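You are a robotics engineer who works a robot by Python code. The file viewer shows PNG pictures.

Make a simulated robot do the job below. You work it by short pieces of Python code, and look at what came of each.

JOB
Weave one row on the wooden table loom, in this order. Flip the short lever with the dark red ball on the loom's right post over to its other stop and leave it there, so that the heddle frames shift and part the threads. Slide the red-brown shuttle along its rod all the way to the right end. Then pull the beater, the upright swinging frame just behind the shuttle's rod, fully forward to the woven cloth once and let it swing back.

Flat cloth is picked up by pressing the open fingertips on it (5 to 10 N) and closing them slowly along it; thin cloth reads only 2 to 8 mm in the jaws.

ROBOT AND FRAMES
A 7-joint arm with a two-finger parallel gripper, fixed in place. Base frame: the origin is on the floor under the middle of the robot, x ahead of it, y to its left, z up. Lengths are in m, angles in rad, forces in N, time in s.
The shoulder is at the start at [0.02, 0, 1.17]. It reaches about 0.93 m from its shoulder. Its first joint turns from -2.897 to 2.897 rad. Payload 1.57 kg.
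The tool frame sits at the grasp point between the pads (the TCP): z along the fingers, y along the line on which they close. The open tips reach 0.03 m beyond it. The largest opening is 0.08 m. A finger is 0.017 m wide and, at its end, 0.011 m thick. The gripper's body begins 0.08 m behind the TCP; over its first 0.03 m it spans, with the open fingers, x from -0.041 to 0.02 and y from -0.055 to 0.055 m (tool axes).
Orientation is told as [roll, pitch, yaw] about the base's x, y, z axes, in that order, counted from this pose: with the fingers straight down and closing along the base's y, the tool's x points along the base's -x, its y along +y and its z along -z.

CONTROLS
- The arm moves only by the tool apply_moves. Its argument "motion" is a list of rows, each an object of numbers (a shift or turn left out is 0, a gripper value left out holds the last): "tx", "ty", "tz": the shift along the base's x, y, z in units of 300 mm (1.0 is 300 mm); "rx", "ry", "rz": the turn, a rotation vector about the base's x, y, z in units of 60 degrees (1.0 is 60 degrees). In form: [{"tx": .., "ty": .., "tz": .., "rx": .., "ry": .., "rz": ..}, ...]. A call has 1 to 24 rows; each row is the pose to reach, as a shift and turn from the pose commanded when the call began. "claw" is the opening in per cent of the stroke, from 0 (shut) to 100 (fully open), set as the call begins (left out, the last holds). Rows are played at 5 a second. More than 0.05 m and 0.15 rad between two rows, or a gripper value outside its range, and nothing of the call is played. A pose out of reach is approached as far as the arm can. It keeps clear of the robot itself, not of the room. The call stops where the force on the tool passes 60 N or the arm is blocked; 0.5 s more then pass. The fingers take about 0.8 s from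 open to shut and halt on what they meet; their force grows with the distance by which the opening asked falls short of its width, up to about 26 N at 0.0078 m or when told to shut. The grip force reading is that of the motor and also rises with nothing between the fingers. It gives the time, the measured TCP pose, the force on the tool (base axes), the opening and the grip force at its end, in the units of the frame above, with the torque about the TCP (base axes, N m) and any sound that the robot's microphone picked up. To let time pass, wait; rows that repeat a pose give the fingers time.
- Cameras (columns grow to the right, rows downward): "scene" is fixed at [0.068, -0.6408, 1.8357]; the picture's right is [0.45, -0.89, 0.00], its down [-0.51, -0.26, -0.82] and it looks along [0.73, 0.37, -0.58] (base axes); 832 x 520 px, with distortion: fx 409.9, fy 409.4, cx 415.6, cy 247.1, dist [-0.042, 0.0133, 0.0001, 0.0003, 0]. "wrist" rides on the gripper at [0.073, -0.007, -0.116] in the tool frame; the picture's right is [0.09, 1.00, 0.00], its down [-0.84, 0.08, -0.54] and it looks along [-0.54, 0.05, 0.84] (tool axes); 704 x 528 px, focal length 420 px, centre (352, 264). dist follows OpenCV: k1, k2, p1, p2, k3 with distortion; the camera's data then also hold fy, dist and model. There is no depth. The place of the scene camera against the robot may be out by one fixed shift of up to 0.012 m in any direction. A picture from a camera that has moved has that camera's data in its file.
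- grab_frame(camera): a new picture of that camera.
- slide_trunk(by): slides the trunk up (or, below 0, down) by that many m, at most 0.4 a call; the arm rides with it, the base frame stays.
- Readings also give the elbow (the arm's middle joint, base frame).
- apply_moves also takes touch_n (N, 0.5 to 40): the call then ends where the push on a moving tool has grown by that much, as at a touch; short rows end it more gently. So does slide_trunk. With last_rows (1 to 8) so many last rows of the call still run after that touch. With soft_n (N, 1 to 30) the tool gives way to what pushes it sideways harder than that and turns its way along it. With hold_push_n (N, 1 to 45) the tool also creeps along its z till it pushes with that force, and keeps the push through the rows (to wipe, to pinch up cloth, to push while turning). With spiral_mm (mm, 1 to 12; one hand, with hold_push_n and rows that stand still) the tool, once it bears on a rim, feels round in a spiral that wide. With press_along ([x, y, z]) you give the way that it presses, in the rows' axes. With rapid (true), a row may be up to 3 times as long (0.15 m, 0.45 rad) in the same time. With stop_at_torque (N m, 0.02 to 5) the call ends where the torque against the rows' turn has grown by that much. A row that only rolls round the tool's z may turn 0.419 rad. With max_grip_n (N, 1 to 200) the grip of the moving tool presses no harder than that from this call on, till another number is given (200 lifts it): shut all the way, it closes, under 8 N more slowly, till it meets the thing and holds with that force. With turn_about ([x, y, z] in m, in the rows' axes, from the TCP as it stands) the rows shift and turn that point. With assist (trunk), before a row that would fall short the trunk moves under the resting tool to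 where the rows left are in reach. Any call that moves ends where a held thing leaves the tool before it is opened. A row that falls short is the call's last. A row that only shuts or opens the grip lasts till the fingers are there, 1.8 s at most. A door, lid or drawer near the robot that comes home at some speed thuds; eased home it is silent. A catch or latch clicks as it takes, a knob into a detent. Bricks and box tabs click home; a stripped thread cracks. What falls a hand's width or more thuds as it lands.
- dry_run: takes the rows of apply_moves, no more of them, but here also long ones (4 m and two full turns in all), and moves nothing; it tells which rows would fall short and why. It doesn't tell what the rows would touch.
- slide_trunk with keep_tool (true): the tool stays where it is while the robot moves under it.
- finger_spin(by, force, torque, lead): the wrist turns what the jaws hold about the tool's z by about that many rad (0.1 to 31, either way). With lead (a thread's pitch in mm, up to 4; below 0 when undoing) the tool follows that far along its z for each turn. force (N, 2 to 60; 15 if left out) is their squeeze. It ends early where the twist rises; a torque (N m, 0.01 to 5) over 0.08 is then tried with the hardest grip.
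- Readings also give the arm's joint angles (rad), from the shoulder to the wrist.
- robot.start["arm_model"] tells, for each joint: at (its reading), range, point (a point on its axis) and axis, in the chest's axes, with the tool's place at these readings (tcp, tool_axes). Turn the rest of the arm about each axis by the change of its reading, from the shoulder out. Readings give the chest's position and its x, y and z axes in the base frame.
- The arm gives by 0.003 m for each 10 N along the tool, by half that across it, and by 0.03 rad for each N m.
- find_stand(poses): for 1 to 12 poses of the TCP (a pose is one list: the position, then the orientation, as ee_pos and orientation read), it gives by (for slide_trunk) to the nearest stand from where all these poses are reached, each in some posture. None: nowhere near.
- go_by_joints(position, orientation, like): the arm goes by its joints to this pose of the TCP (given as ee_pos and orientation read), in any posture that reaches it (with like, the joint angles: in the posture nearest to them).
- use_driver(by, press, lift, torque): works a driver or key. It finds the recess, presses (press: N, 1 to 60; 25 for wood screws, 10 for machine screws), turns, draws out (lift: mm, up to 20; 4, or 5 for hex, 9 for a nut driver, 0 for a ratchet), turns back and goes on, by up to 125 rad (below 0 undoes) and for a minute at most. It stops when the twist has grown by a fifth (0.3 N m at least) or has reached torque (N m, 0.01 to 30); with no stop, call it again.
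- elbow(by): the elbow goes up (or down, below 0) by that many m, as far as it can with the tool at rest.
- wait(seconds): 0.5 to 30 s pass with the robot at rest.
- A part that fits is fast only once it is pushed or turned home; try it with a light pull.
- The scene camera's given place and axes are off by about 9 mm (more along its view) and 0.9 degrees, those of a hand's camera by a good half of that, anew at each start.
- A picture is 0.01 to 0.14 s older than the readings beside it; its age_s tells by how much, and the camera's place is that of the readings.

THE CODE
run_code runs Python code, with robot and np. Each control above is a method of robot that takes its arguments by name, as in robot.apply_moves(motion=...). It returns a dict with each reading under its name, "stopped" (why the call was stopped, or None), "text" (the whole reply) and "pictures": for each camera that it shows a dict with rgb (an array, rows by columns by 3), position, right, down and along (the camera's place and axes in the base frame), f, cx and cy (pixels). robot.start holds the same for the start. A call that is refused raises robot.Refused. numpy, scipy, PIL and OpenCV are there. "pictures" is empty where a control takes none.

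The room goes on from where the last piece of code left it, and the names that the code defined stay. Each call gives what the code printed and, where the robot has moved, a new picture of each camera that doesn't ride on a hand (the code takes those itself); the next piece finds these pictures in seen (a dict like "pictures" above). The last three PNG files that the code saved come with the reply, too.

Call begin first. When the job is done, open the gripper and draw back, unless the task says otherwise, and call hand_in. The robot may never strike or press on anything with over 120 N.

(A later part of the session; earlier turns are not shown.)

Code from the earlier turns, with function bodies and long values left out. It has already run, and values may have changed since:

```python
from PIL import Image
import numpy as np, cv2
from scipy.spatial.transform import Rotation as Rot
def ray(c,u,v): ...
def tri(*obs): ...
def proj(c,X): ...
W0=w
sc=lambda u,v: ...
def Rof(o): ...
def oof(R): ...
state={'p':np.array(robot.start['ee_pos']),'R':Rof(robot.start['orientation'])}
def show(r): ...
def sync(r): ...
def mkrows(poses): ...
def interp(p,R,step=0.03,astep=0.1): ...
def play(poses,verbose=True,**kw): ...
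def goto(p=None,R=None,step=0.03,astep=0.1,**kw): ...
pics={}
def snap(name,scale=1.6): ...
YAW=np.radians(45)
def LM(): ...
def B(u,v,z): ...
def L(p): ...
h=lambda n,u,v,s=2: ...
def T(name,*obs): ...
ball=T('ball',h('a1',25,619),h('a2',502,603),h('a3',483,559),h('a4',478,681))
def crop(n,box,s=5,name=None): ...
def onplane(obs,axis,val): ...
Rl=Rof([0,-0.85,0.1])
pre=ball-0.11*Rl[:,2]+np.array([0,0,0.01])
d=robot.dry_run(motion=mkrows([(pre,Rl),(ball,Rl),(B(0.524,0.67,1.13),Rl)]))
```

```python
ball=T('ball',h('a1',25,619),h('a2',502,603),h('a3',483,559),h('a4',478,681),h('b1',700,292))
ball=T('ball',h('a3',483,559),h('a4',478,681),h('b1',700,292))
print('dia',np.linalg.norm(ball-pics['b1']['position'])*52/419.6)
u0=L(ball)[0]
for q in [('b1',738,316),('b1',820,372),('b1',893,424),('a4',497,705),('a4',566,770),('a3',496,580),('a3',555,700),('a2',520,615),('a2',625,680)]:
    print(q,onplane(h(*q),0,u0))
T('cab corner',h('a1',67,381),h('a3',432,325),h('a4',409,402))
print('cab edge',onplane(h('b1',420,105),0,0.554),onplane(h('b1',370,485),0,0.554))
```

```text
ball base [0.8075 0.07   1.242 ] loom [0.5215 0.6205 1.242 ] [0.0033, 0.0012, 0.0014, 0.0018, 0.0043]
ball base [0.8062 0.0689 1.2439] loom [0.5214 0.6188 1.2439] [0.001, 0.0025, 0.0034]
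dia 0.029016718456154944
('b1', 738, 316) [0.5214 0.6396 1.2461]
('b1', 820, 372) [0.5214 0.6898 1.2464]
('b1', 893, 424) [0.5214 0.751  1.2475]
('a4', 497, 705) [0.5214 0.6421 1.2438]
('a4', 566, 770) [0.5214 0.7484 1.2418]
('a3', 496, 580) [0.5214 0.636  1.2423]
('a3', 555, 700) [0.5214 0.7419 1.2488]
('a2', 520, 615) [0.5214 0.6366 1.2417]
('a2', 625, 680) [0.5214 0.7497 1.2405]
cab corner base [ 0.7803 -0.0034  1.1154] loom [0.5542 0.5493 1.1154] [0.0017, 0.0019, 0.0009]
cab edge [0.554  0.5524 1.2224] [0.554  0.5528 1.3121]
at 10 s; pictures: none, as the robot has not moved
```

```python
from scipy.optimize import least_squares
OBS={
'ball':[('a1',25,619),('a2',502,603),('a3',483,559),('a4',478,681),('b1',700,292)],
'marron':[('a1',25,258),('a2',343,365),('a3',394,211),('a4',350,316)],
'naranja':[('a2',286,493),('a3',320,322),('a4',266,524)],
'rblock':[('a1',140,386),('a2',482,380),('w0',417,678),('a3',460,318),('a4',445,339)],
'lblock':[('w0',1063,220),('a3',1374,174)],
'knob':[('w0',1017,271),('a3',1321,202)],
'tip':[('w0',804,404),('a1',713,437),('a2',945,125),('a3',1048,229),('a4',1130,259)],
'fellL':[('w0',759,301),('a1',749,339),('a3',1088,100),('a4',1198,117)],
'fellR':[('w0',496,506),('a1',386,305),('a2',587,209),('a3',679,171),('a4',692,191)],
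'btfR':[('a1',222,563),('a2',602,488),('a3',599,468),('w0',519,777)],
'btfL':[('a1',839,610),('a2',1183,243),('a3',1259,388),('a4',1357,487)],
'ctfR':[('a2',617,738),('a3',555,760),('a4',563,855)],
'pin1':[('a2',729,735),('a3',695,778),('a4',707,875),('b1',1148,574)],
'pin2':[('a2',752,751),('a3',704,803),('a4',716,887),('b1',1161,586)],
'pin3':[('a2',1215,622),('a3',1242,742),('a4',1286,877)],
'label':[('a2',166,503),('a3',170,264),('a4',73,522)],
'label2':[('a3',300,457),('b1',202,382)],
'label3':[('a3',283,487),('b1',218,283)],
'wallcorner':[('a2',620,803),('a3',418,859),('a4',433,842),('b1',765,509)],
}
def corr(c,x):
    M=np.column_stack([c['right'],c['down'],c['along']]); U,_,Vt=np.linalg.svd(M); M=U@Vt
    M2=M@Rot.from_rotvec(x[3:6]).as_matrix()
    d=dict(c); d['position']=c['position']+M@x[:3]; d['right'],d['down'],d['along']=M2.T; return d
def fit(OBS):
    names=list(OBS)
    X0=np.array([tri(*[h(*o) for o in OBS[n]])[0] for n in names])
    def res(z):
        x=z[:6]; cs={k:corr(pics[k],x) for k in pics}; r=[]
        for n,X in zip(names,z[6:].reshape(-1,3)):
            for o in OBS[n]:
                r+=list(proj(cs[o[0]],X)-np.array(h(*o)[1:]))
        return np.r_[r,x[:3]/0.004,x[3:]/0.008]
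    z0=np.r_[np.zeros(6),X0.ravel()]
    sol=least_squares(res,z0,loss='soft_l1',x_scale=0.01)
    print('rms',np.sqrt(np.mean(res(z0)**2)),np.sqrt(np.mean(sol.fun**2)),sol.x[:6])
    i=0
    for n,X in zip(names,sol.x[6:].reshape(-1,3)):
        k=2*len(OBS[n]); print(n,L(X),np.round(sol.fun[i:i+k],1)); i+=k
    return sol.x[:6],dict(zip(names,sol.x[6:].reshape(-1,3)))
O2={k:v for k,v in OBS.items() if k not in('label2','label3')}
O2['label2']=[('a3',300,457),('b1',218,283)]; O2['label3']=[('a3',283,487),('b1',202,382)]
xc,P=fit(O2)
```

```text
rms 1.6942391703836905 0.7942959279723936 [-0.     -0.004  -0.0063 -0.008   0.0042 -0.006 ]
ball [0.5234 0.6239 1.2405] [-1.9 -0.6  0.4  0.   0.5  1.5  0.4  0.5 -0.1 -0.7]
marron [0.5334 0.4693 1.1433] [-0.2 -2.   0.2 -0.5 -0.4  1.5  0.5  0.2]
naranja [0.5314 0.4669 1.2504] [-0.6 -0.2 -0.2  0.4  0.4 -0.1]
rblock [0.5849 0.6024 1.0085] [ 0.1 -2.4 -0.1  0.2  0.4  0.1  0.2  0.6 -0.2  0.1]
lblock [-0.0227  0.6024  1.0109] [-0.2 -0.4 -0.   0.5]
knob [0.0163 0.6042 1.0308] [-0. -0. -0.  0.]
tip [0.1722 0.6024 1.0126] [ 0.5  0.1 -0.6 -1.2  0.2 -0.1  0.8 -0.5 -0.7  0.8]
fellL [0.1538 0.5283 1.002 ] [ 0.9  0.3 -0.2 -1.2  0.5 -0.8 -0.5  0.7]
fellR [0.4063 0.5287 1.0006] [ 1.3  0.4 -0.3 -1.8 -0.6 -0.8 -0.   0.5  0.3  0.4]
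btfR [0.4794 0.6563 1.1371] [-0.  -2.6 -0.7  0.5  0.3  1.8  0.7 -0.4]
btfL [0.0818 0.6577 1.1387] [ 1.  -0.3 -0.7 -0.6  0.8  1.2 -0.7  0.2]
ctfR [0.5105 0.7385 1.2968] [-0.4 -0.1  0.5  0.4 -0.2 -0.3]
pin1 [0.4296 0.7599 1.3033] [-0.9 -0.2  1.2  0.6  0.6 -0.  -0.4 -0.2]
pin2 [0.4294 0.7895 1.304 ] [-0.9 -0.3  1.4  0.7  0.7  0.1 -0.5 -0.2]
pin3 [0.1304 0.763  1.303 ] [-0.4  0.2  1.9  0.3 -0.4 -0.6]
label [0.5546 0.4232 1.2773] [-0.8 -0.4  0.5  0.8 -0.2 -0.2]
wallcorner [0.7476 1.0257 1.2187] [-0.6 -0.2  0.6  1.   0.6  0.4 -0.8 -0.9]
label2 [0.5557 0.5142 1.2778] [ 0.3  2.3 -0.3 -0.3]
label3 [0.5554 0.5142 1.2977] [ 0.4  2.9 -0.3 -0.3]
at 10 s; pictures: none, as the robot has not moved
```

```python
for k in list(pics): pics[k]=corr(pics[k],xc)
def snap(name,scale=2):
    c=corr(robot.grab_frame(camera='wrist')['pictures']['wrist'],xc); pics[name]=c
    im=Image.fromarray(c['rgb']); im.resize((int(704*scale),int(528*scale)),Image.LANCZOS).save(name+'.png'); return c
def hold(n=2,**kw): return play([(state['p'],state['R'])]*n,**kw)
hold(5,claw=0)
def tcp_for(edge,R): return edge-0.03*R[:,2]-0.0085*R[:,0]
print(L(Rl[:,0]),L(Rl[:,2]))
goto(tcp_for(B(0.523,0.655,1.285),Rl),Rl,step=0.015)
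goto(tcp_for(B(0.523,0.655,1.262),Rl),Rl,step=0.01,touch_n=3)
snap('b2'); crop(seen['scene'],(240,150,360,260),8,'cs')
```

```text
{'stopped': None, 'clock': 12.1, 'ee_pos': [0.7293, 0.0631, 1.3203], 'orientation': [-0.005, -0.845, 0.105], 'wrist_force': [-0.3, 0.0, -0.2], 'moment': [-0.02, -0.01, 0.0], 'grip_width': 0.0, 'finger_force': 20.1, 'joint angles': [-0.093, 0.499, -0.012, 1.173, 0.033, 0.625, -0.038], 'elbow': [0.2242, 0.0182, 1.471], 'trunk travel left (down, up)': [-0.35, 0.13]}
[-0.4178 -0.5109 -0.7513] [ 0.4755  0.5816 -0.66  ]
{'stopped': None, 'clock': 14.0, 'ee_pos': [0.8164, 0.0899, 1.3123], 'orientation': [-0.003, -0.846, 0.107], 'wrist_force': [0.0, 1.7, 0.4], 'moment': [-0.01, 0.02, 0.01], 'grip_width': 0.0, 'finger_force': 20.6, 'joint angles': [-0.124, 0.916, -0.03, 0.459, 0.014, 0.923, 0.009], 'elbow': [0.3259, 0.0383, 1.3617], 'trunk travel left (down, up)': [-0.35, 0.13]}
{'stopped': None, 'clock': 15.2, 'ee_pos': [0.8175, 0.0933, 1.2907], 'orientation': [-0.005, -0.847, 0.106], 'wrist_force': [0.4, 0.2, -0.1], 'moment': [0.02, -0.01, -0.02], 'grip_width': 0.0, 'finger_force': 19.8, 'joint angles': [-0.127, 0.874, -0.03, 0.607, 0.014, 0.815, 0.01], 'elbow': [0.3165, 0.0376, 1.3753], 'trunk travel left (down, up)': [-0.35, 0.13]}
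at 15 s; pictures: scene, b2.png, cs.png
```

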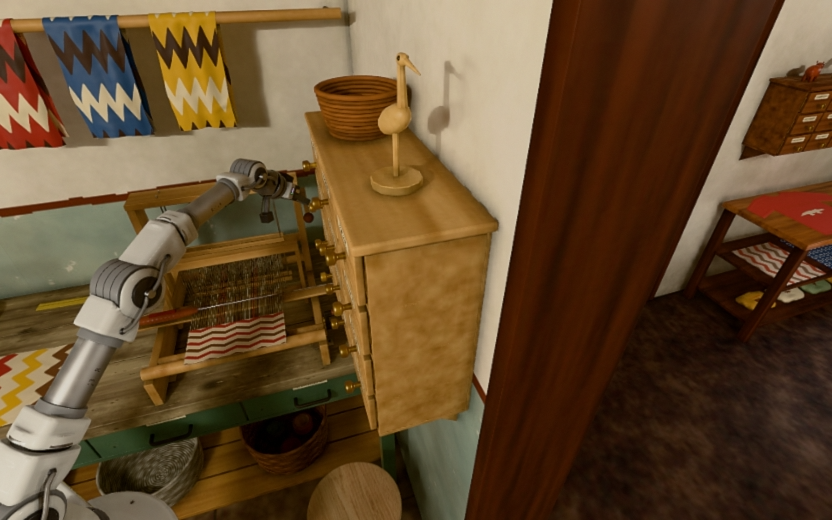

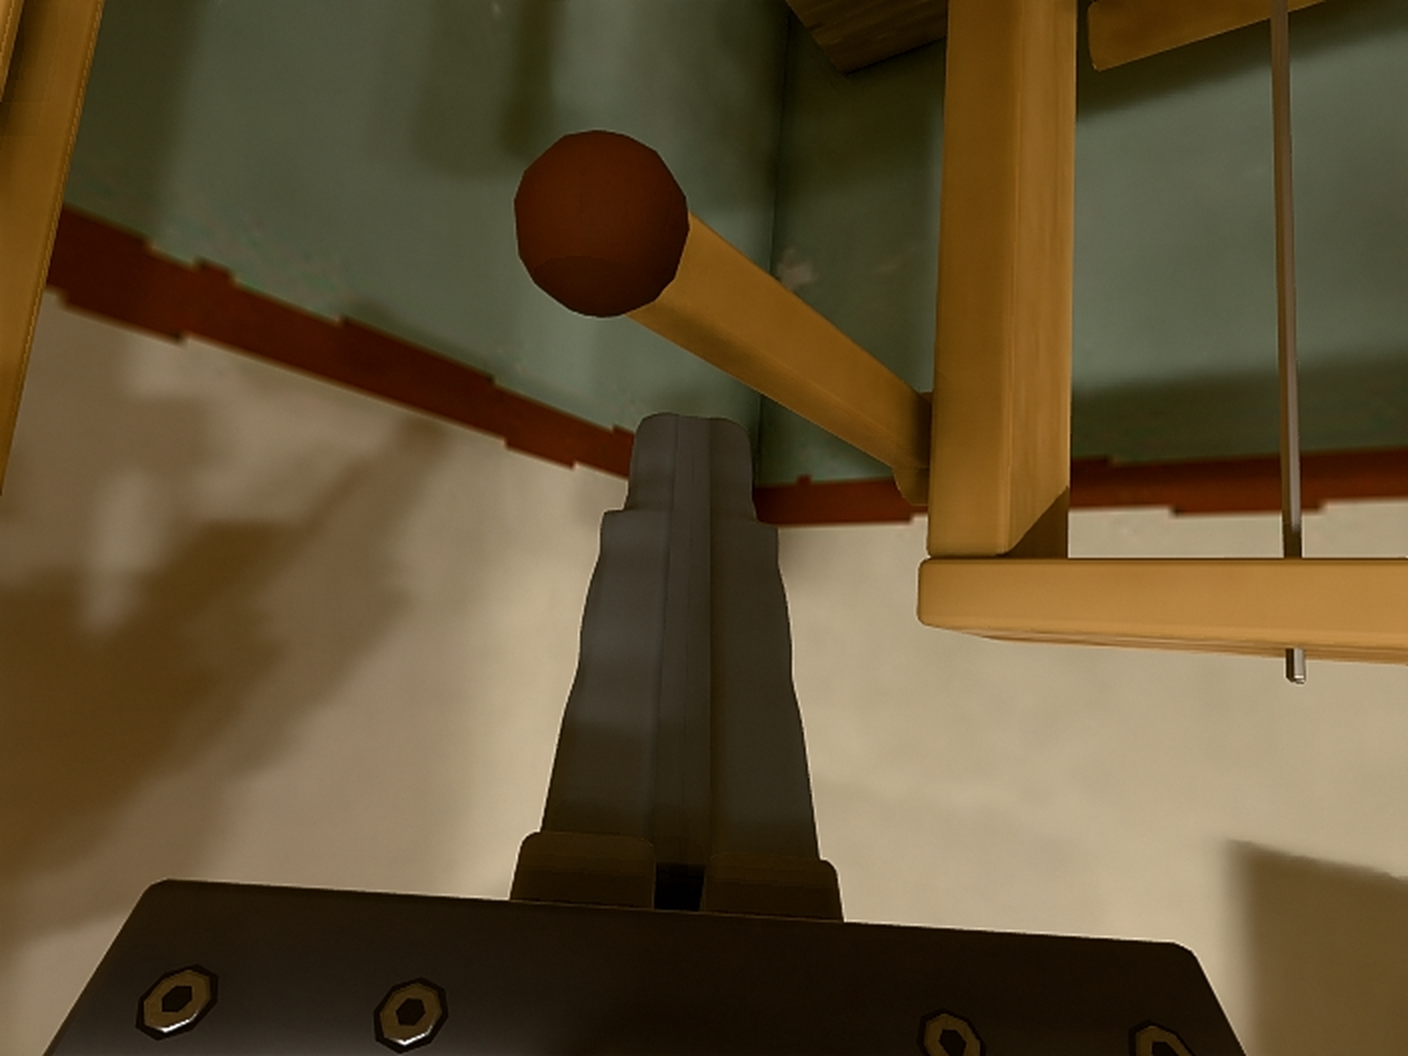

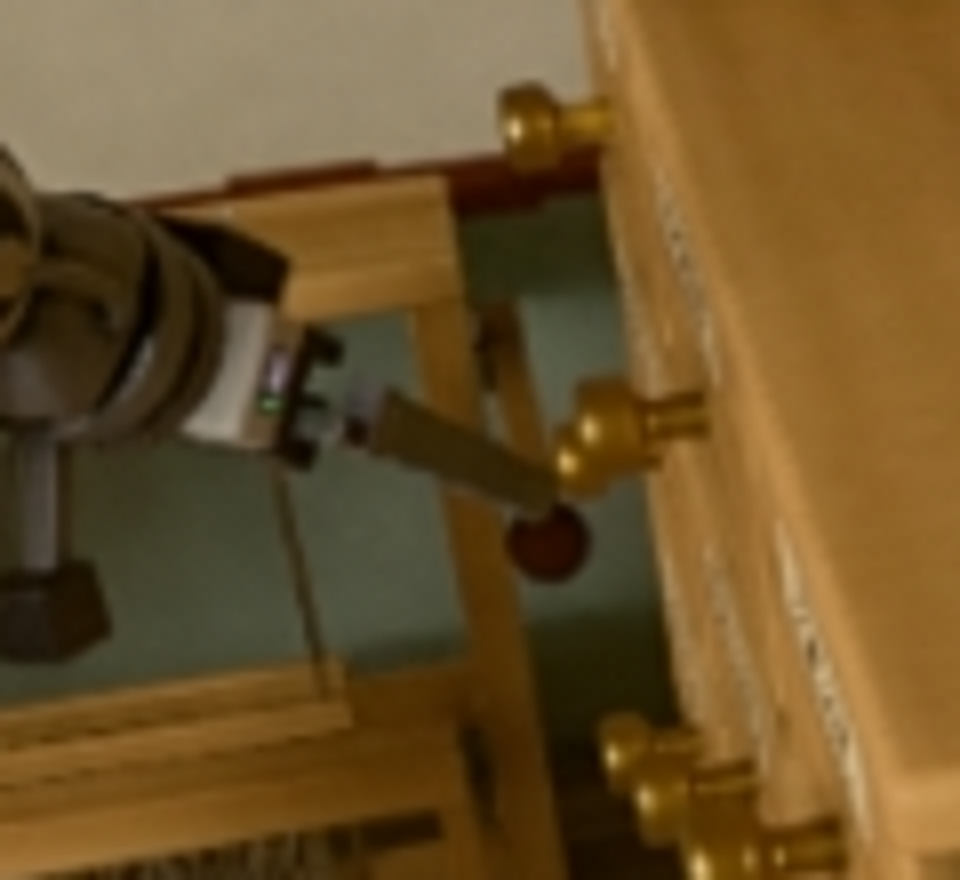

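```python
r=state['r']; Rn=Rof(r['orientation']); pn=np.array(r['ee_pos'])
edge=pn+0.03*Rn[:,2]+0.0085*Rn[:,0]
print(L(edge),proj(pics['b2'],edge)*2+.5, onplane(h('b2',693,414),0,0.523))
T('ball',h('a3',483,559),h('a4',478,681),h('b1',700,292),h('b2',602,223))
r=goto(tcp_for(B(0.523,0.655,1.235),Rl),Rl,step=0.004,touch_n=4)
print(r['text'])
snap('b3')
```

```text
[0.5228 0.657  1.2645] [711.3481 422.0823] [0.523  0.6512 1.2644]
ball base [0.809  0.0701 1.241 ] loom [0.5225 0.6216 1.241 ] [0.0006, 0.0003, 0.0011, 0.0007]
{'stopped': None, 'clock': 17.1, 'ee_pos': [0.8159, 0.0923, 1.2632], 'orientation': [-0.005, -0.847, 0.104], 'wrist_force': [0.5, 0.6, -0.4], 'moment': [0.03, -0.05, 0.0], 'grip_width': 0.0, 'finger_force': 19.9, 'joint angles': [-0.129, 0.848, -0.03, 0.738, 0.012, 0.71, 0.009], 'elbow': [0.3107, 0.0373, 1.3862], 'trunk travel left (down, up)': [-0.35, 0.13]}
clock: 17.1
ee_pos: [0.8159, 0.0923, 1.2632]
orientation: [-0.005, -0.847, 0.104]
wrist_force: [0.5, 0.6, -0.4]
moment: [0.03, -0.05, 0.0]
grip_width: 0.0
finger_force: 19.9
joint angles: [-0.129, 0.848, -0.03, 0.738, 0.012, 0.71, 0.009]
elbow: [0.3107, 0.0373, 1.3862]
joints allow a turn about the tool's z of: [3.316, -3.316]
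trunk travel left (down, up): [-0.35, 0.13]
chest position: [-0.0003, -0.0001, 1.1694]
chest axes: [[1.0, 0.0, 0.0], [0.0, 1.0, 0.0], [0.0, 0.0, 1.0]]
at 17 s; pictures: scene, b3.png
```

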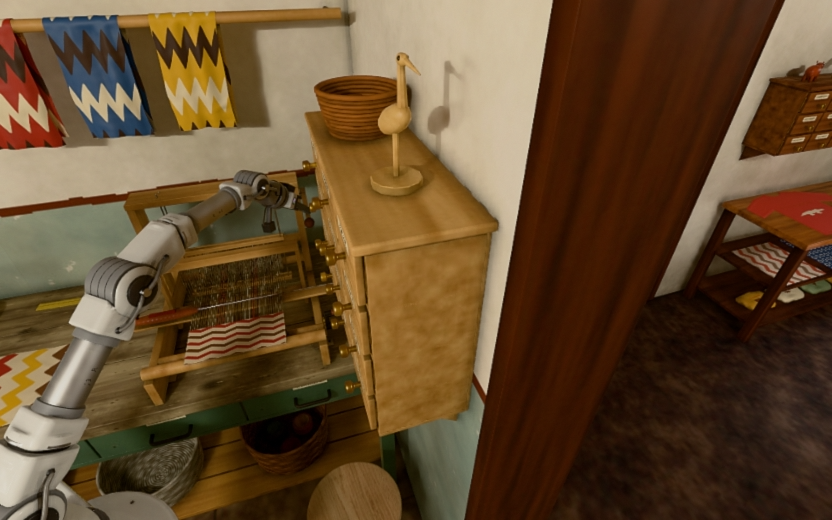

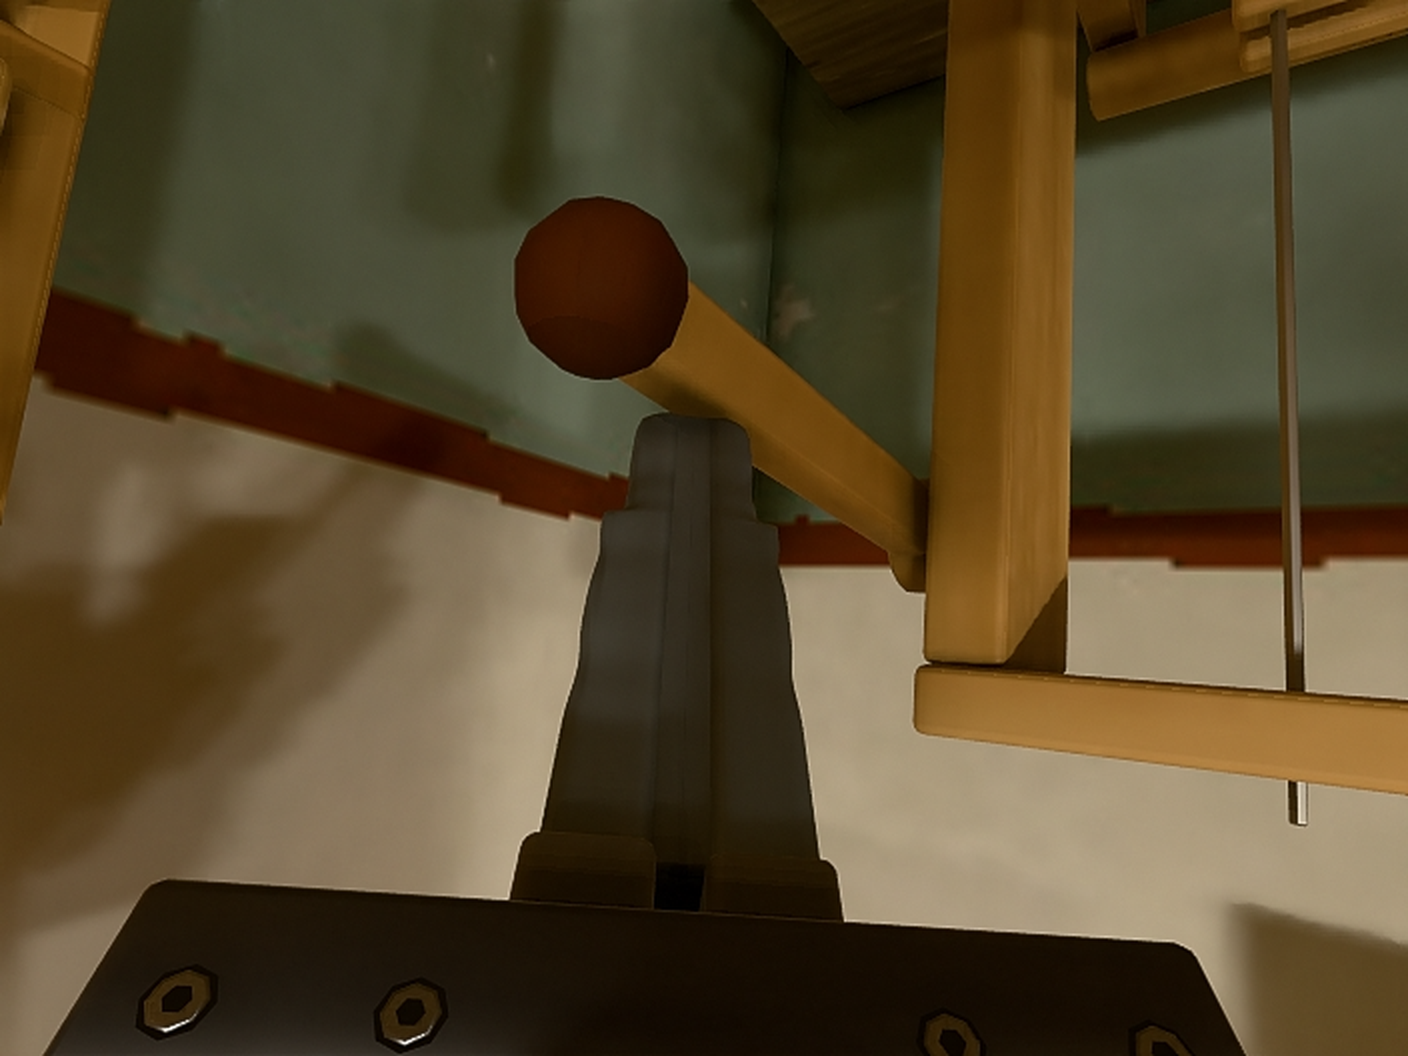

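```python
print(onplane(h('b3',601,288),0,0.5225))
piv=np.array([0.775,1.241])
def arc(a,rad=0.12,off=0.008):
    return B(0.5235,piv[0]-rad*np.cos(a)-off*np.sin(a),piv[1]-rad*np.sin(a)+off*np.cos(a))
poses=[(tcp_for(arc(a),Rl),Rl) for a in np.arange(0.16,0.52,0.04)]
r=play(poses,touch_n=5)
snap('b4')
```

```text
[0.5225 0.6235 1.2229]
{'stopped': None, 'clock': 19.4, 'ee_pos': [0.8214, 0.0986, 1.2202], 'orientation': [-0.004, -0.843, 0.104], 'wrist_force': [-1.4, -0.7, -0.4], 'moment': [0.01, 0.04, 0.06], 'grip_width': 0.0, 'finger_force': 20.5, 'joint angles': [-0.141, 0.881, -0.035, 0.801, 0.009, 0.616, 0.023], 'elbow': [0.3149, 0.0413, 1.3734], 'trunk travel left (down, up)': [-0.35, 0.13]}
at 19 s; pictures: scene, b4.png
```

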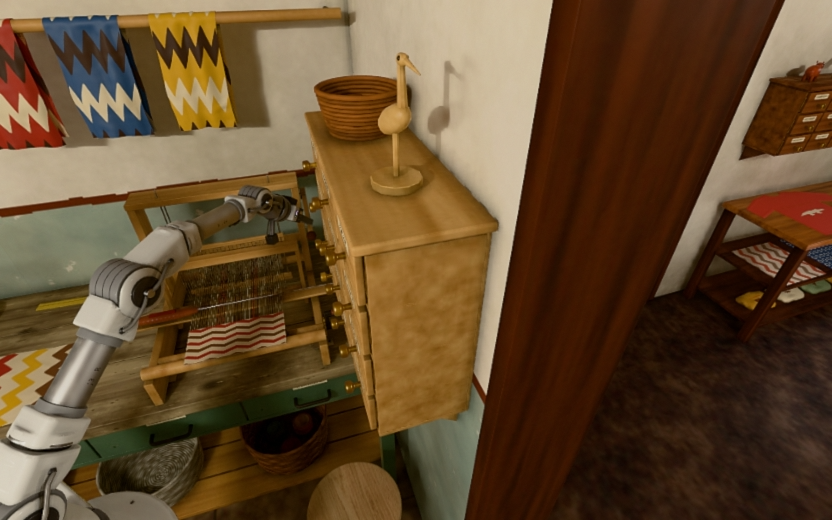

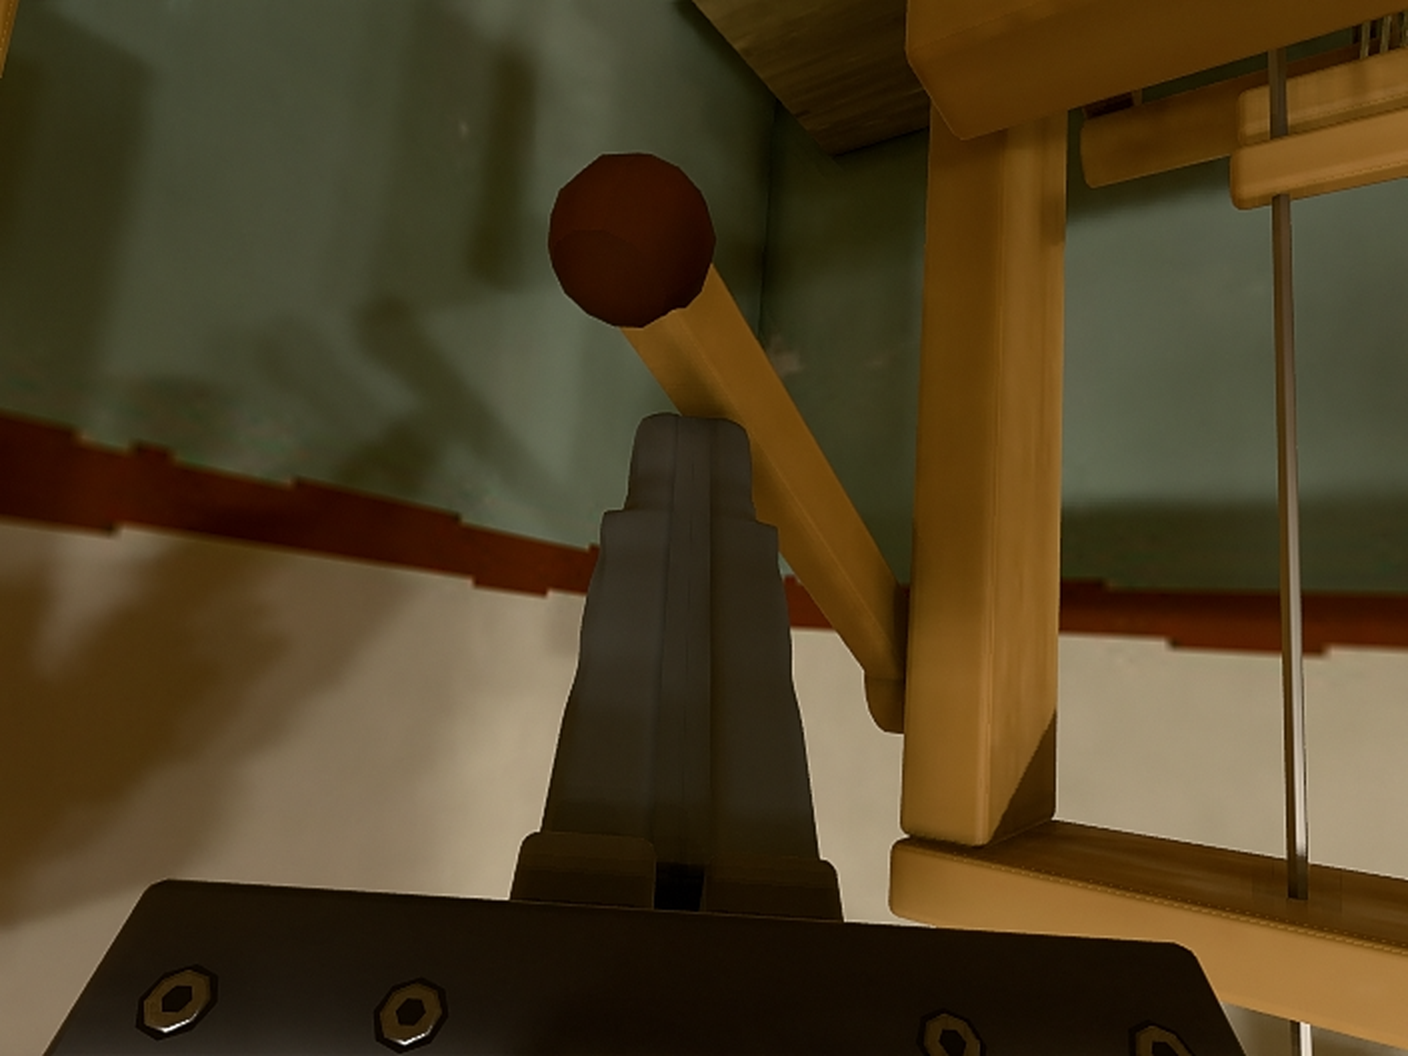

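```python
b=onplane(h('b4',632,240),0,0.5225); print(b,np.arctan2(piv[1]-b[2],piv[0]-b[1]),np.hypot(piv[1]-b[2],piv[0]-b[1]))
poses=[(tcp_for(arc(a),Rl),Rl) for a in np.arange(0.51,0.86,0.03)]
r=play(poses,touch_n=5)
snap('b5')
```

```text
[0.5225 0.6397 1.1707] 0.4790686165725397 0.1524526954606971
TEXT: clock: 20.7
ee_pos: [0.8243, 0.099, 1.2192]
orientation: [-0.001, -0.847, 0.104]
wrist_force: [-1.0, 0.1, 1.7]
moment: [0.05, -0.02, 0.0]
grip_width: 0.0
finger_force: 20.3
joint angles: [-0.141, 0.885, -0.035, 0.799, 0.009, 0.611, 0.023]
elbow: [0.3152, 0.0399, 1.3708]
joints allow a turn about the tool's z of: [3.316, -3.316]
trunk travel left (down, up): [-0.35, 0.13]
chest position: [-0.0005, -0.0002, 1.1694]
chest axes: [[1.0, 0.0, 0.0003], [0.0, 1.0, 0.0001], [-0.0003, -0.0001, 1.0]]
stopped in row 4: the force on the tool changed by as much as was asked; the commanded pose now lies on the row's line, as far along as the tool got
at 21 s; pictures: scene, b5.png
```

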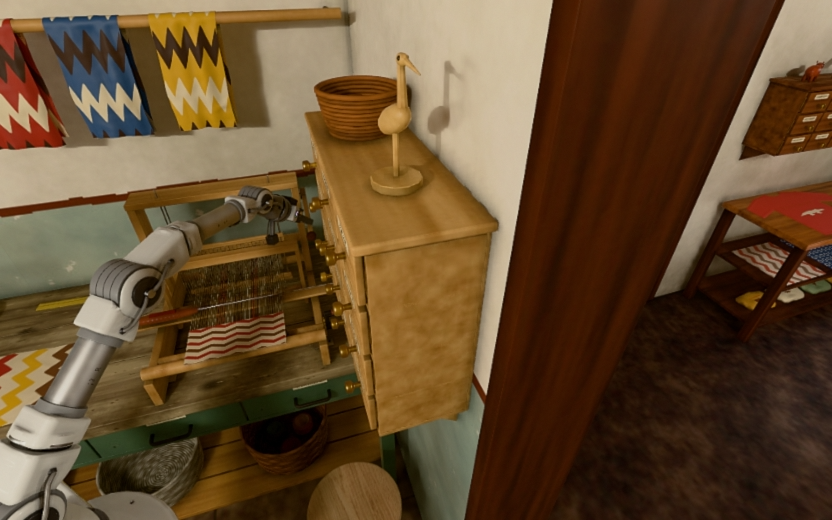

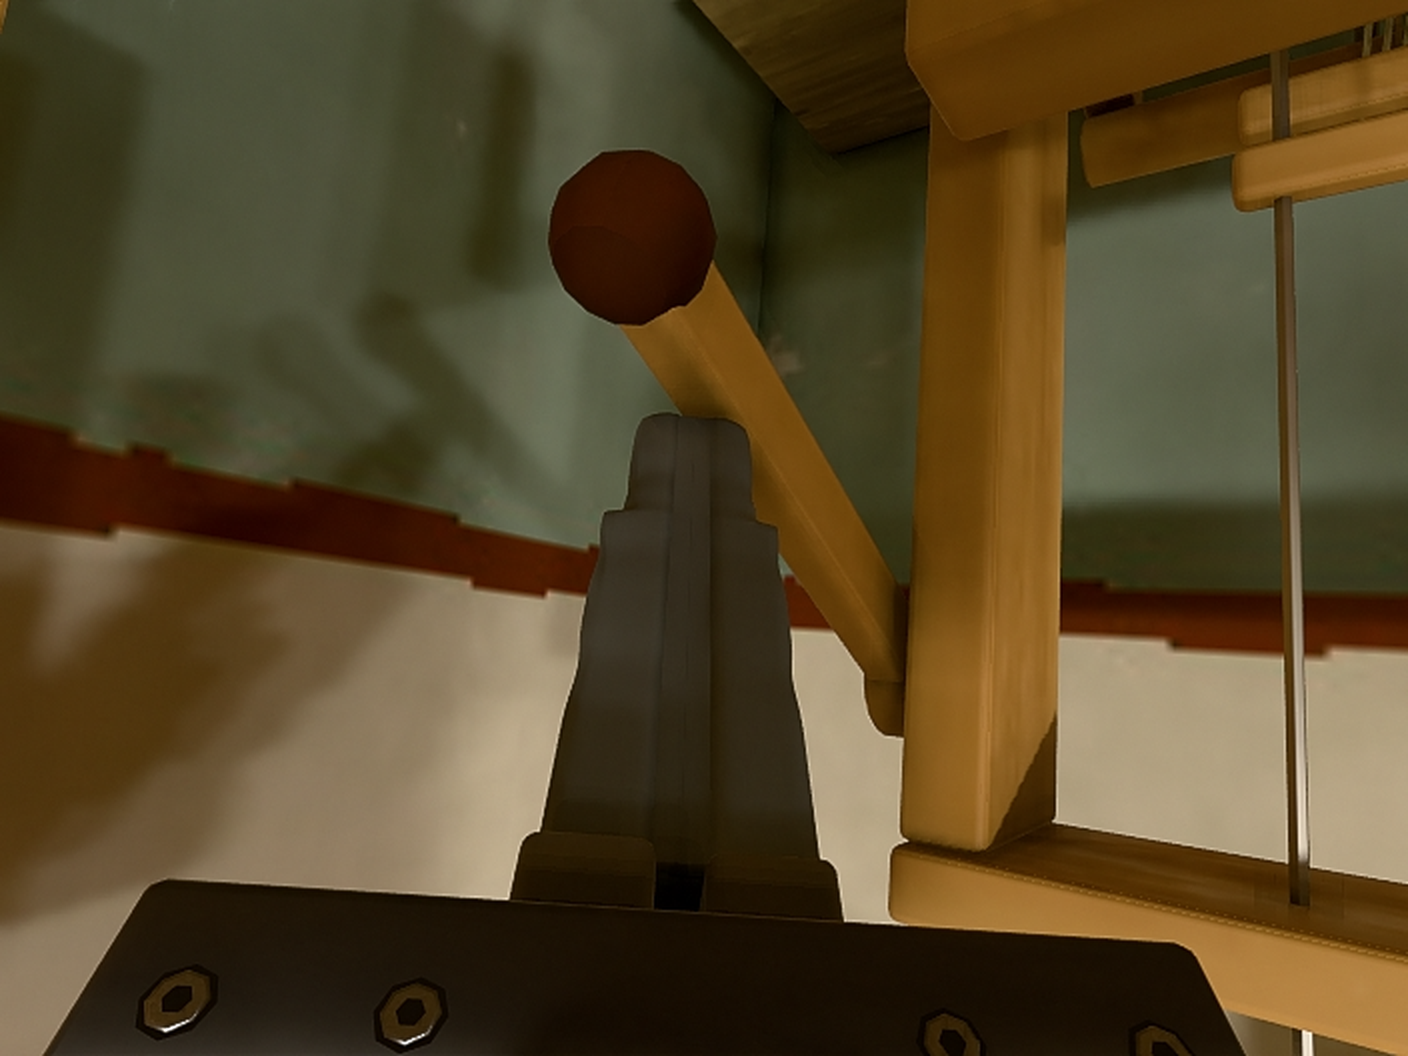

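```python
n=B(0,np.sin(0.49),-np.cos(0.49))
state['R']=Rl
for i in range(5):
    r=play([(state['p']+n*0.001,Rl)]*4,verbose=False)
    F=np.array(r['wrist_force']); print(i,L(r['ee_pos']),F,'F along',-F@n,r['moment'],[l for l in r['text'].split('\n') if 'sound' in l or 'heard' in l])
    if -F@n>8: break
snap('b6')
```

```text
0 [0.5129 0.6531 1.2189] [-1.7 -0.3  3.5] F along 3.7537305189909604 [0.03, 0.0, 0.01] []
1 [0.5129 0.6529 1.2187] [0.7 0.  5.7] F along 4.796349364228255 [0.06, -0.1, -0.03] []
2 [0.5126 0.6526 1.2175] [-0.8 -0.3  6.2] F along 5.836524756003298 [0.04, -0.02, -0.01] []
3 [0.5127 0.6526 1.2172] [-3.4 -0.6  7.9] F along 8.30156061073103 [0.05, -0.03, 0.04] []
at 24 s; pictures: scene, b6.png
```

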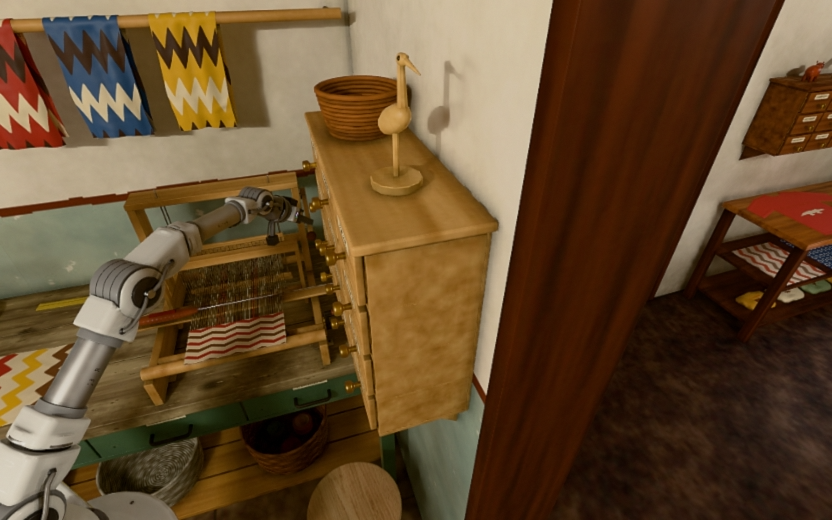

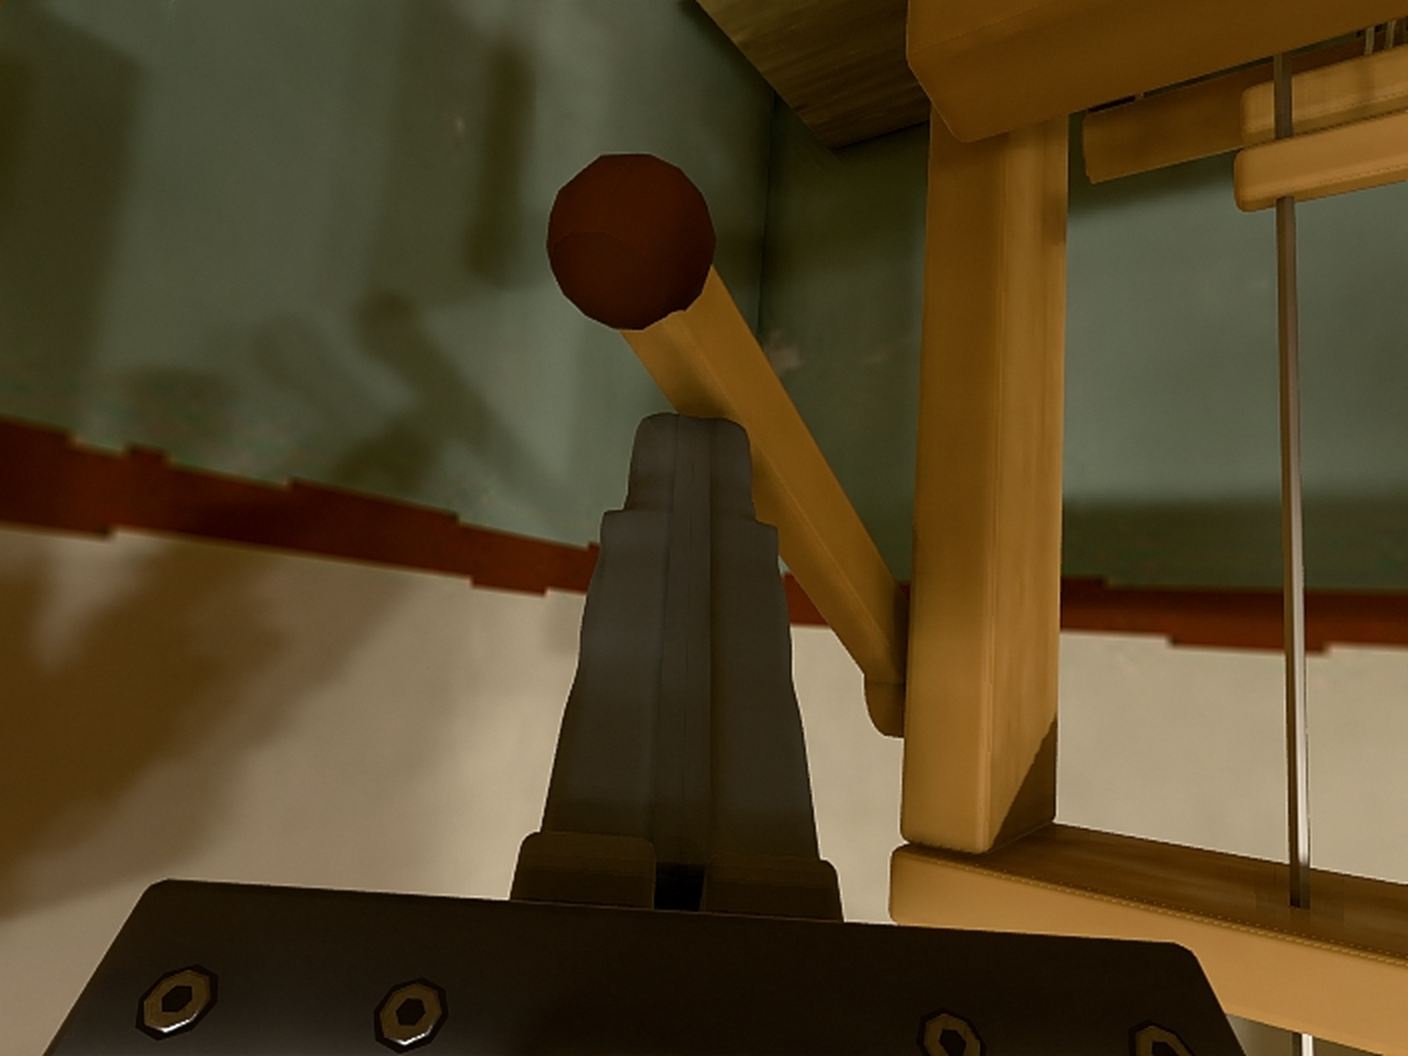

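```python
print(onplane(h('b6',631,241),0,0.5225))
goto(state['p']-n*0.025,Rl,step=0.008)
goto(state['p']-Rl[:,2]*0.08,Rl,step=0.02)
hold(4,claw=100)
snap('b7')
goto(B(0.36,0.42,1.33),Rof([0,-0.3,0.5]),step=0.025)
snap('b8')
```

```text
[0.5225 0.6396 1.1662]
{'stopped': None, 'clock': 25.4, 'ee_pos': [0.8168, 0.0904, 1.2348], 'orientation': [-0.003, -0.847, 0.105], 'wrist_force': [-0.3, 0.5, 0.3], 'moment': [-0.01, 0.03, 0.0], 'grip_width': 0.0, 'finger_force': 20.3, 'joint angles': [-0.127, 0.845, -0.028, 0.824, 0.012, 0.628, 0.009], 'elbow': [0.3121, 0.0375, 1.3822], 'trunk travel left (down, up)': [-0.35, 0.13]}
{'stopped': None, 'clock': 26.9, 'ee_pos': [0.7562, 0.0844, 1.2869], 'orientation': [-0.003, -0.847, 0.105], 'wrist_force': [0.2, 0.2, -0.4], 'moment': [-0.01, 0.0, -0.01], 'grip_width': 0.0, 'finger_force': 20.3, 'joint angles': [-0.134, 0.599, -0.03, 1.107, 0.007, 0.59, 0.01], 'elbow': [0.2485, 0.0291, 1.4501], 'trunk travel left (down, up)': [-0.35, 0.13]}
{'stopped': None, 'clock': 28.4, 'ee_pos': [0.7558, 0.0848, 1.2867], 'orientation': [-0.003, -0.847, 0.107], 'wrist_force': [-0.2, -0.6, 0.4], 'moment': [0.0, -0.01, 0.04], 'grip_width': 0.0798, 'finger_force': 0.0, 'joint angles': [-0.136, 0.599, -0.03, 1.108, 0.007, 0.588, 0.01], 'elbow': [0.2485, 0.0291, 1.4501], 'trunk travel left (down, up)': [-0.35, 0.13]}
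{'stopped': None, 'clock': 30.7, 'ee_pos': [0.5495, 0.0434, 1.3254], 'orientation': [0.0, -0.304, 0.496], 'wrist_force': [-0.8, 0.0, 0.1], 'moment': [0.02, -0.03, 0.04], 'grip_width': 0.0798, 'finger_force': 0.0, 'joint angles': [0.07, 0.278, 0.122, 1.299, 0.105, 1.297, -0.469], 'elbow': [0.154, -0.0057, 1.5069], 'trunk travel left (down, up)': [-0.35, 0.13]}
at 31 s; pictures: scene, b7.png, b8.png
```

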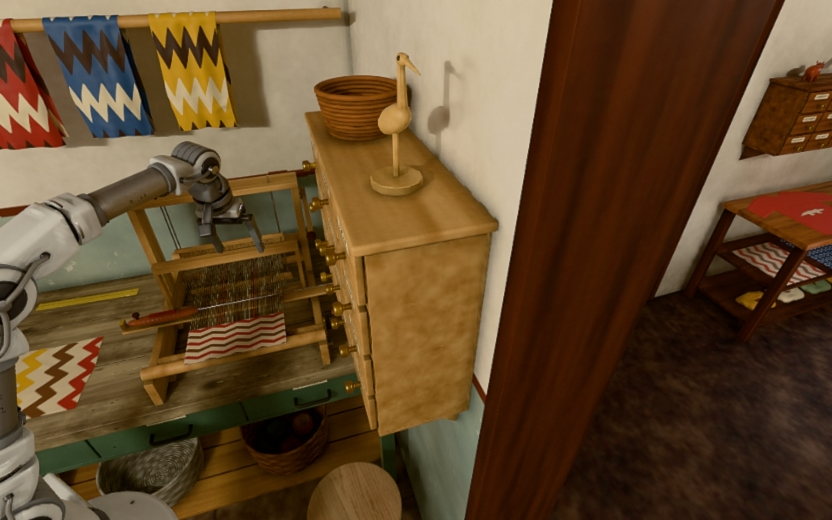

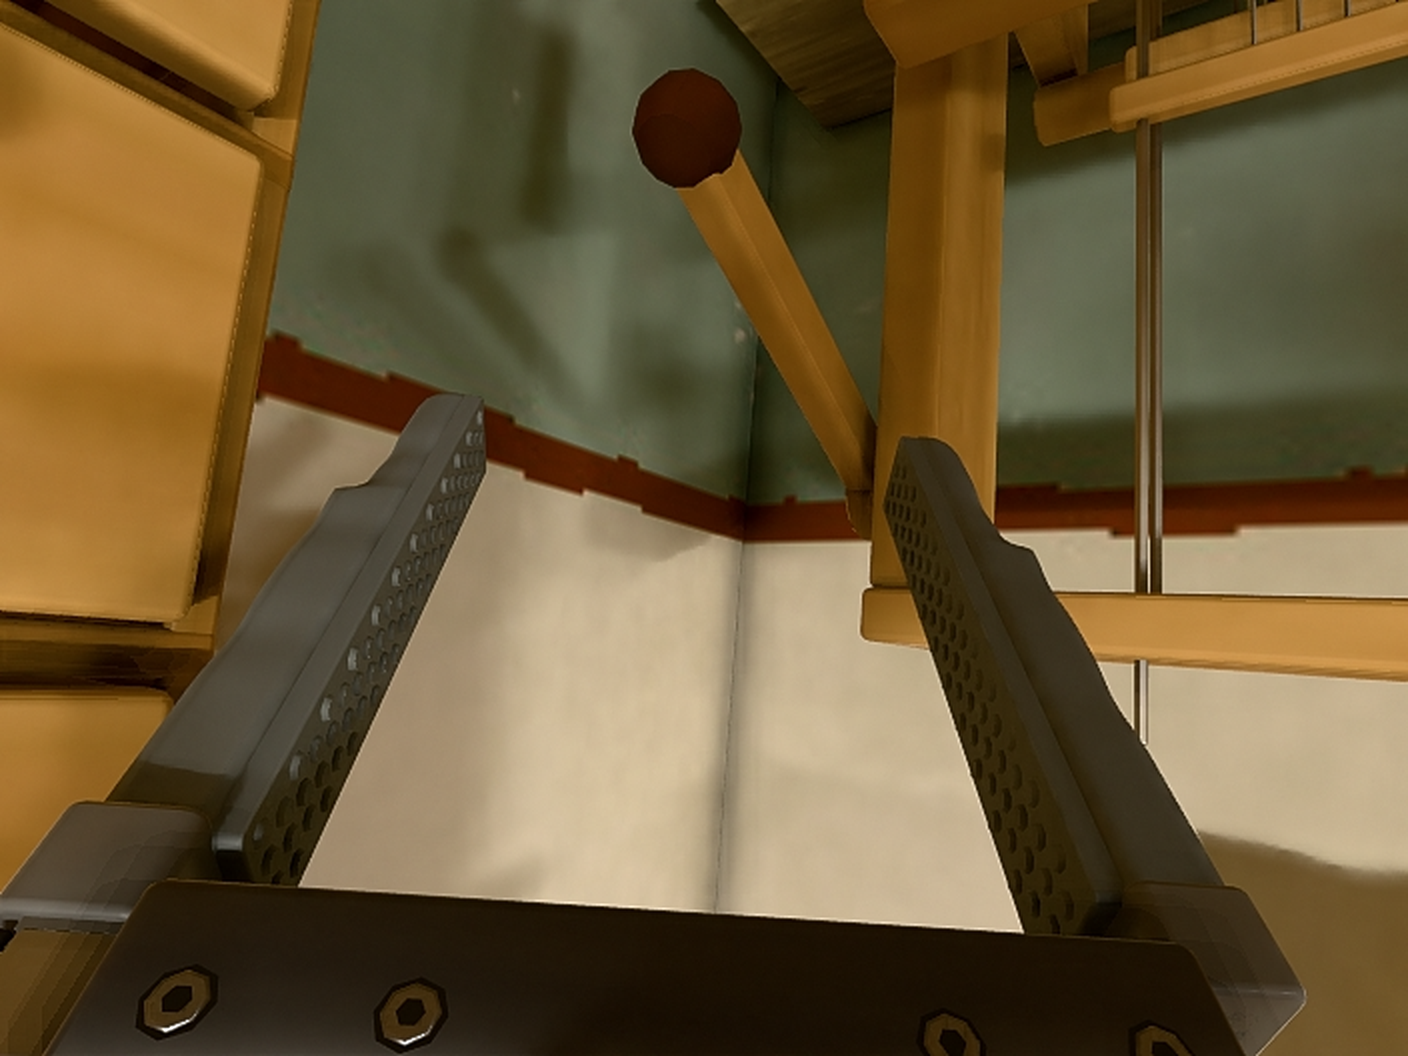

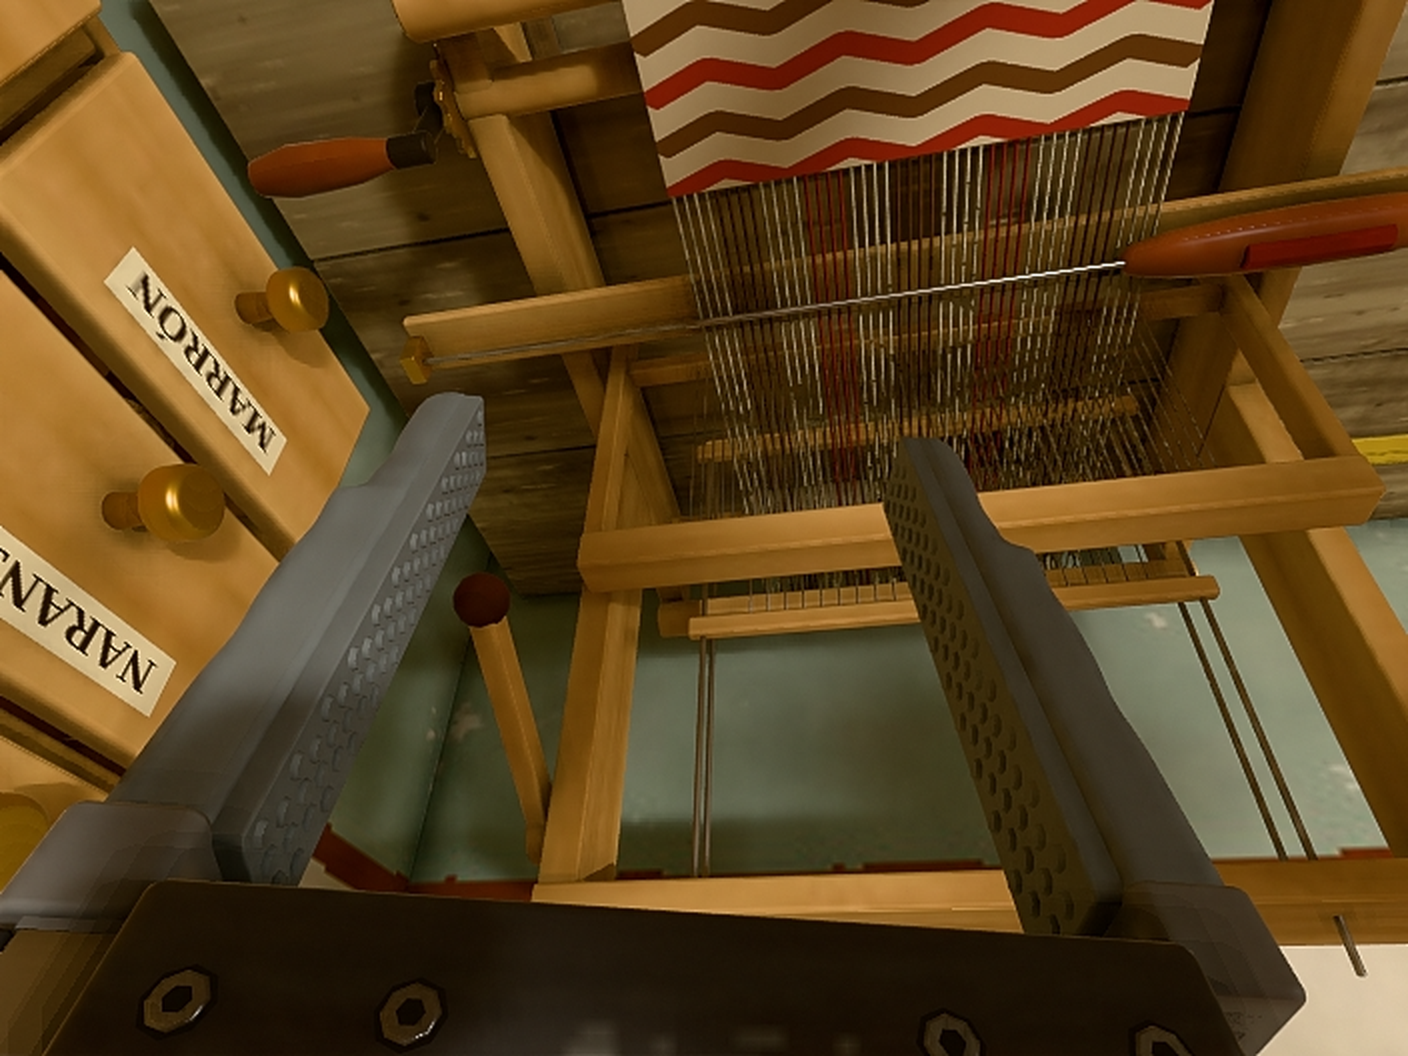

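```python
T('ball now',h('b7',687,128),h('b8',481,600))
print(onplane(h('b7',687,128),0,0.5225))
Rs=Rof([0,-0.5,YAW])
goto(B(0.15,0.48,1.25),Rs,step=0.03)
goto(B(0.08,0.52,1.16),Rs,step=0.025)
snap('c1')
goto(B(0.0,0.55,1.12),Rs,step=0.02)
snap('c2')
```

```text
ball now base [0.8259 0.0824 1.166 ] loom [0.5258 0.6422 1.166 ] [0.0007, 0.0007]
[0.5225 0.6383 1.1686]
{'stopped': None, 'clock': 32.6, 'ee_pos': [0.4445, 0.2317, 1.2469], 'orientation': [-0.003, -0.493, 0.789], 'wrist_force': [0.0, 0.6, -0.2], 'moment': [-0.01, -0.01, -0.01], 'grip_width': 0.0798, 'finger_force': 0.1, 'joint angles': [-0.124, 0.049, 0.309, 1.869, 0.216, 0.77, -0.482], 'elbow': [0.0663, 0.0155, 1.5294], 'trunk travel left (down, up)': [-0.35, 0.13]}
{'stopped': None, 'clock': 34.1, 'ee_pos': [0.4243, 0.3108, 1.1569], 'orientation': [-0.002, -0.493, 0.788], 'wrist_force': [0.3, -0.2, 0.7], 'moment': [0.07, 0.0, 0.0], 'grip_width': 0.0798, 'finger_force': 0.0, 'joint angles': [-0.316, 0.204, 0.346, 1.965, 0.0, 0.494, -0.148], 'elbow': [0.1161, 0.0472, 1.516], 'trunk travel left (down, up)': [-0.35, 0.13]}
{'stopped': None, 'clock': 35.5, 'ee_pos': [0.388, 0.3895, 1.1179], 'orientation': [-0.002, -0.493, 0.788], 'wrist_force': [-0.1, 0.2, -0.1], 'moment': [-0.04, 0.0, 0.01], 'grip_width': 0.0798, 'finger_force': 0.0, 'joint angles': [-0.618, 0.319, 0.241, 1.937, -0.243, 0.408, 0.237], 'elbow': [0.1353, 0.0922, 1.5031], 'trunk travel left (down, up)': [-0.35, 0.13]}
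at 35 s; pictures: scene, c1.png, c2.png
```

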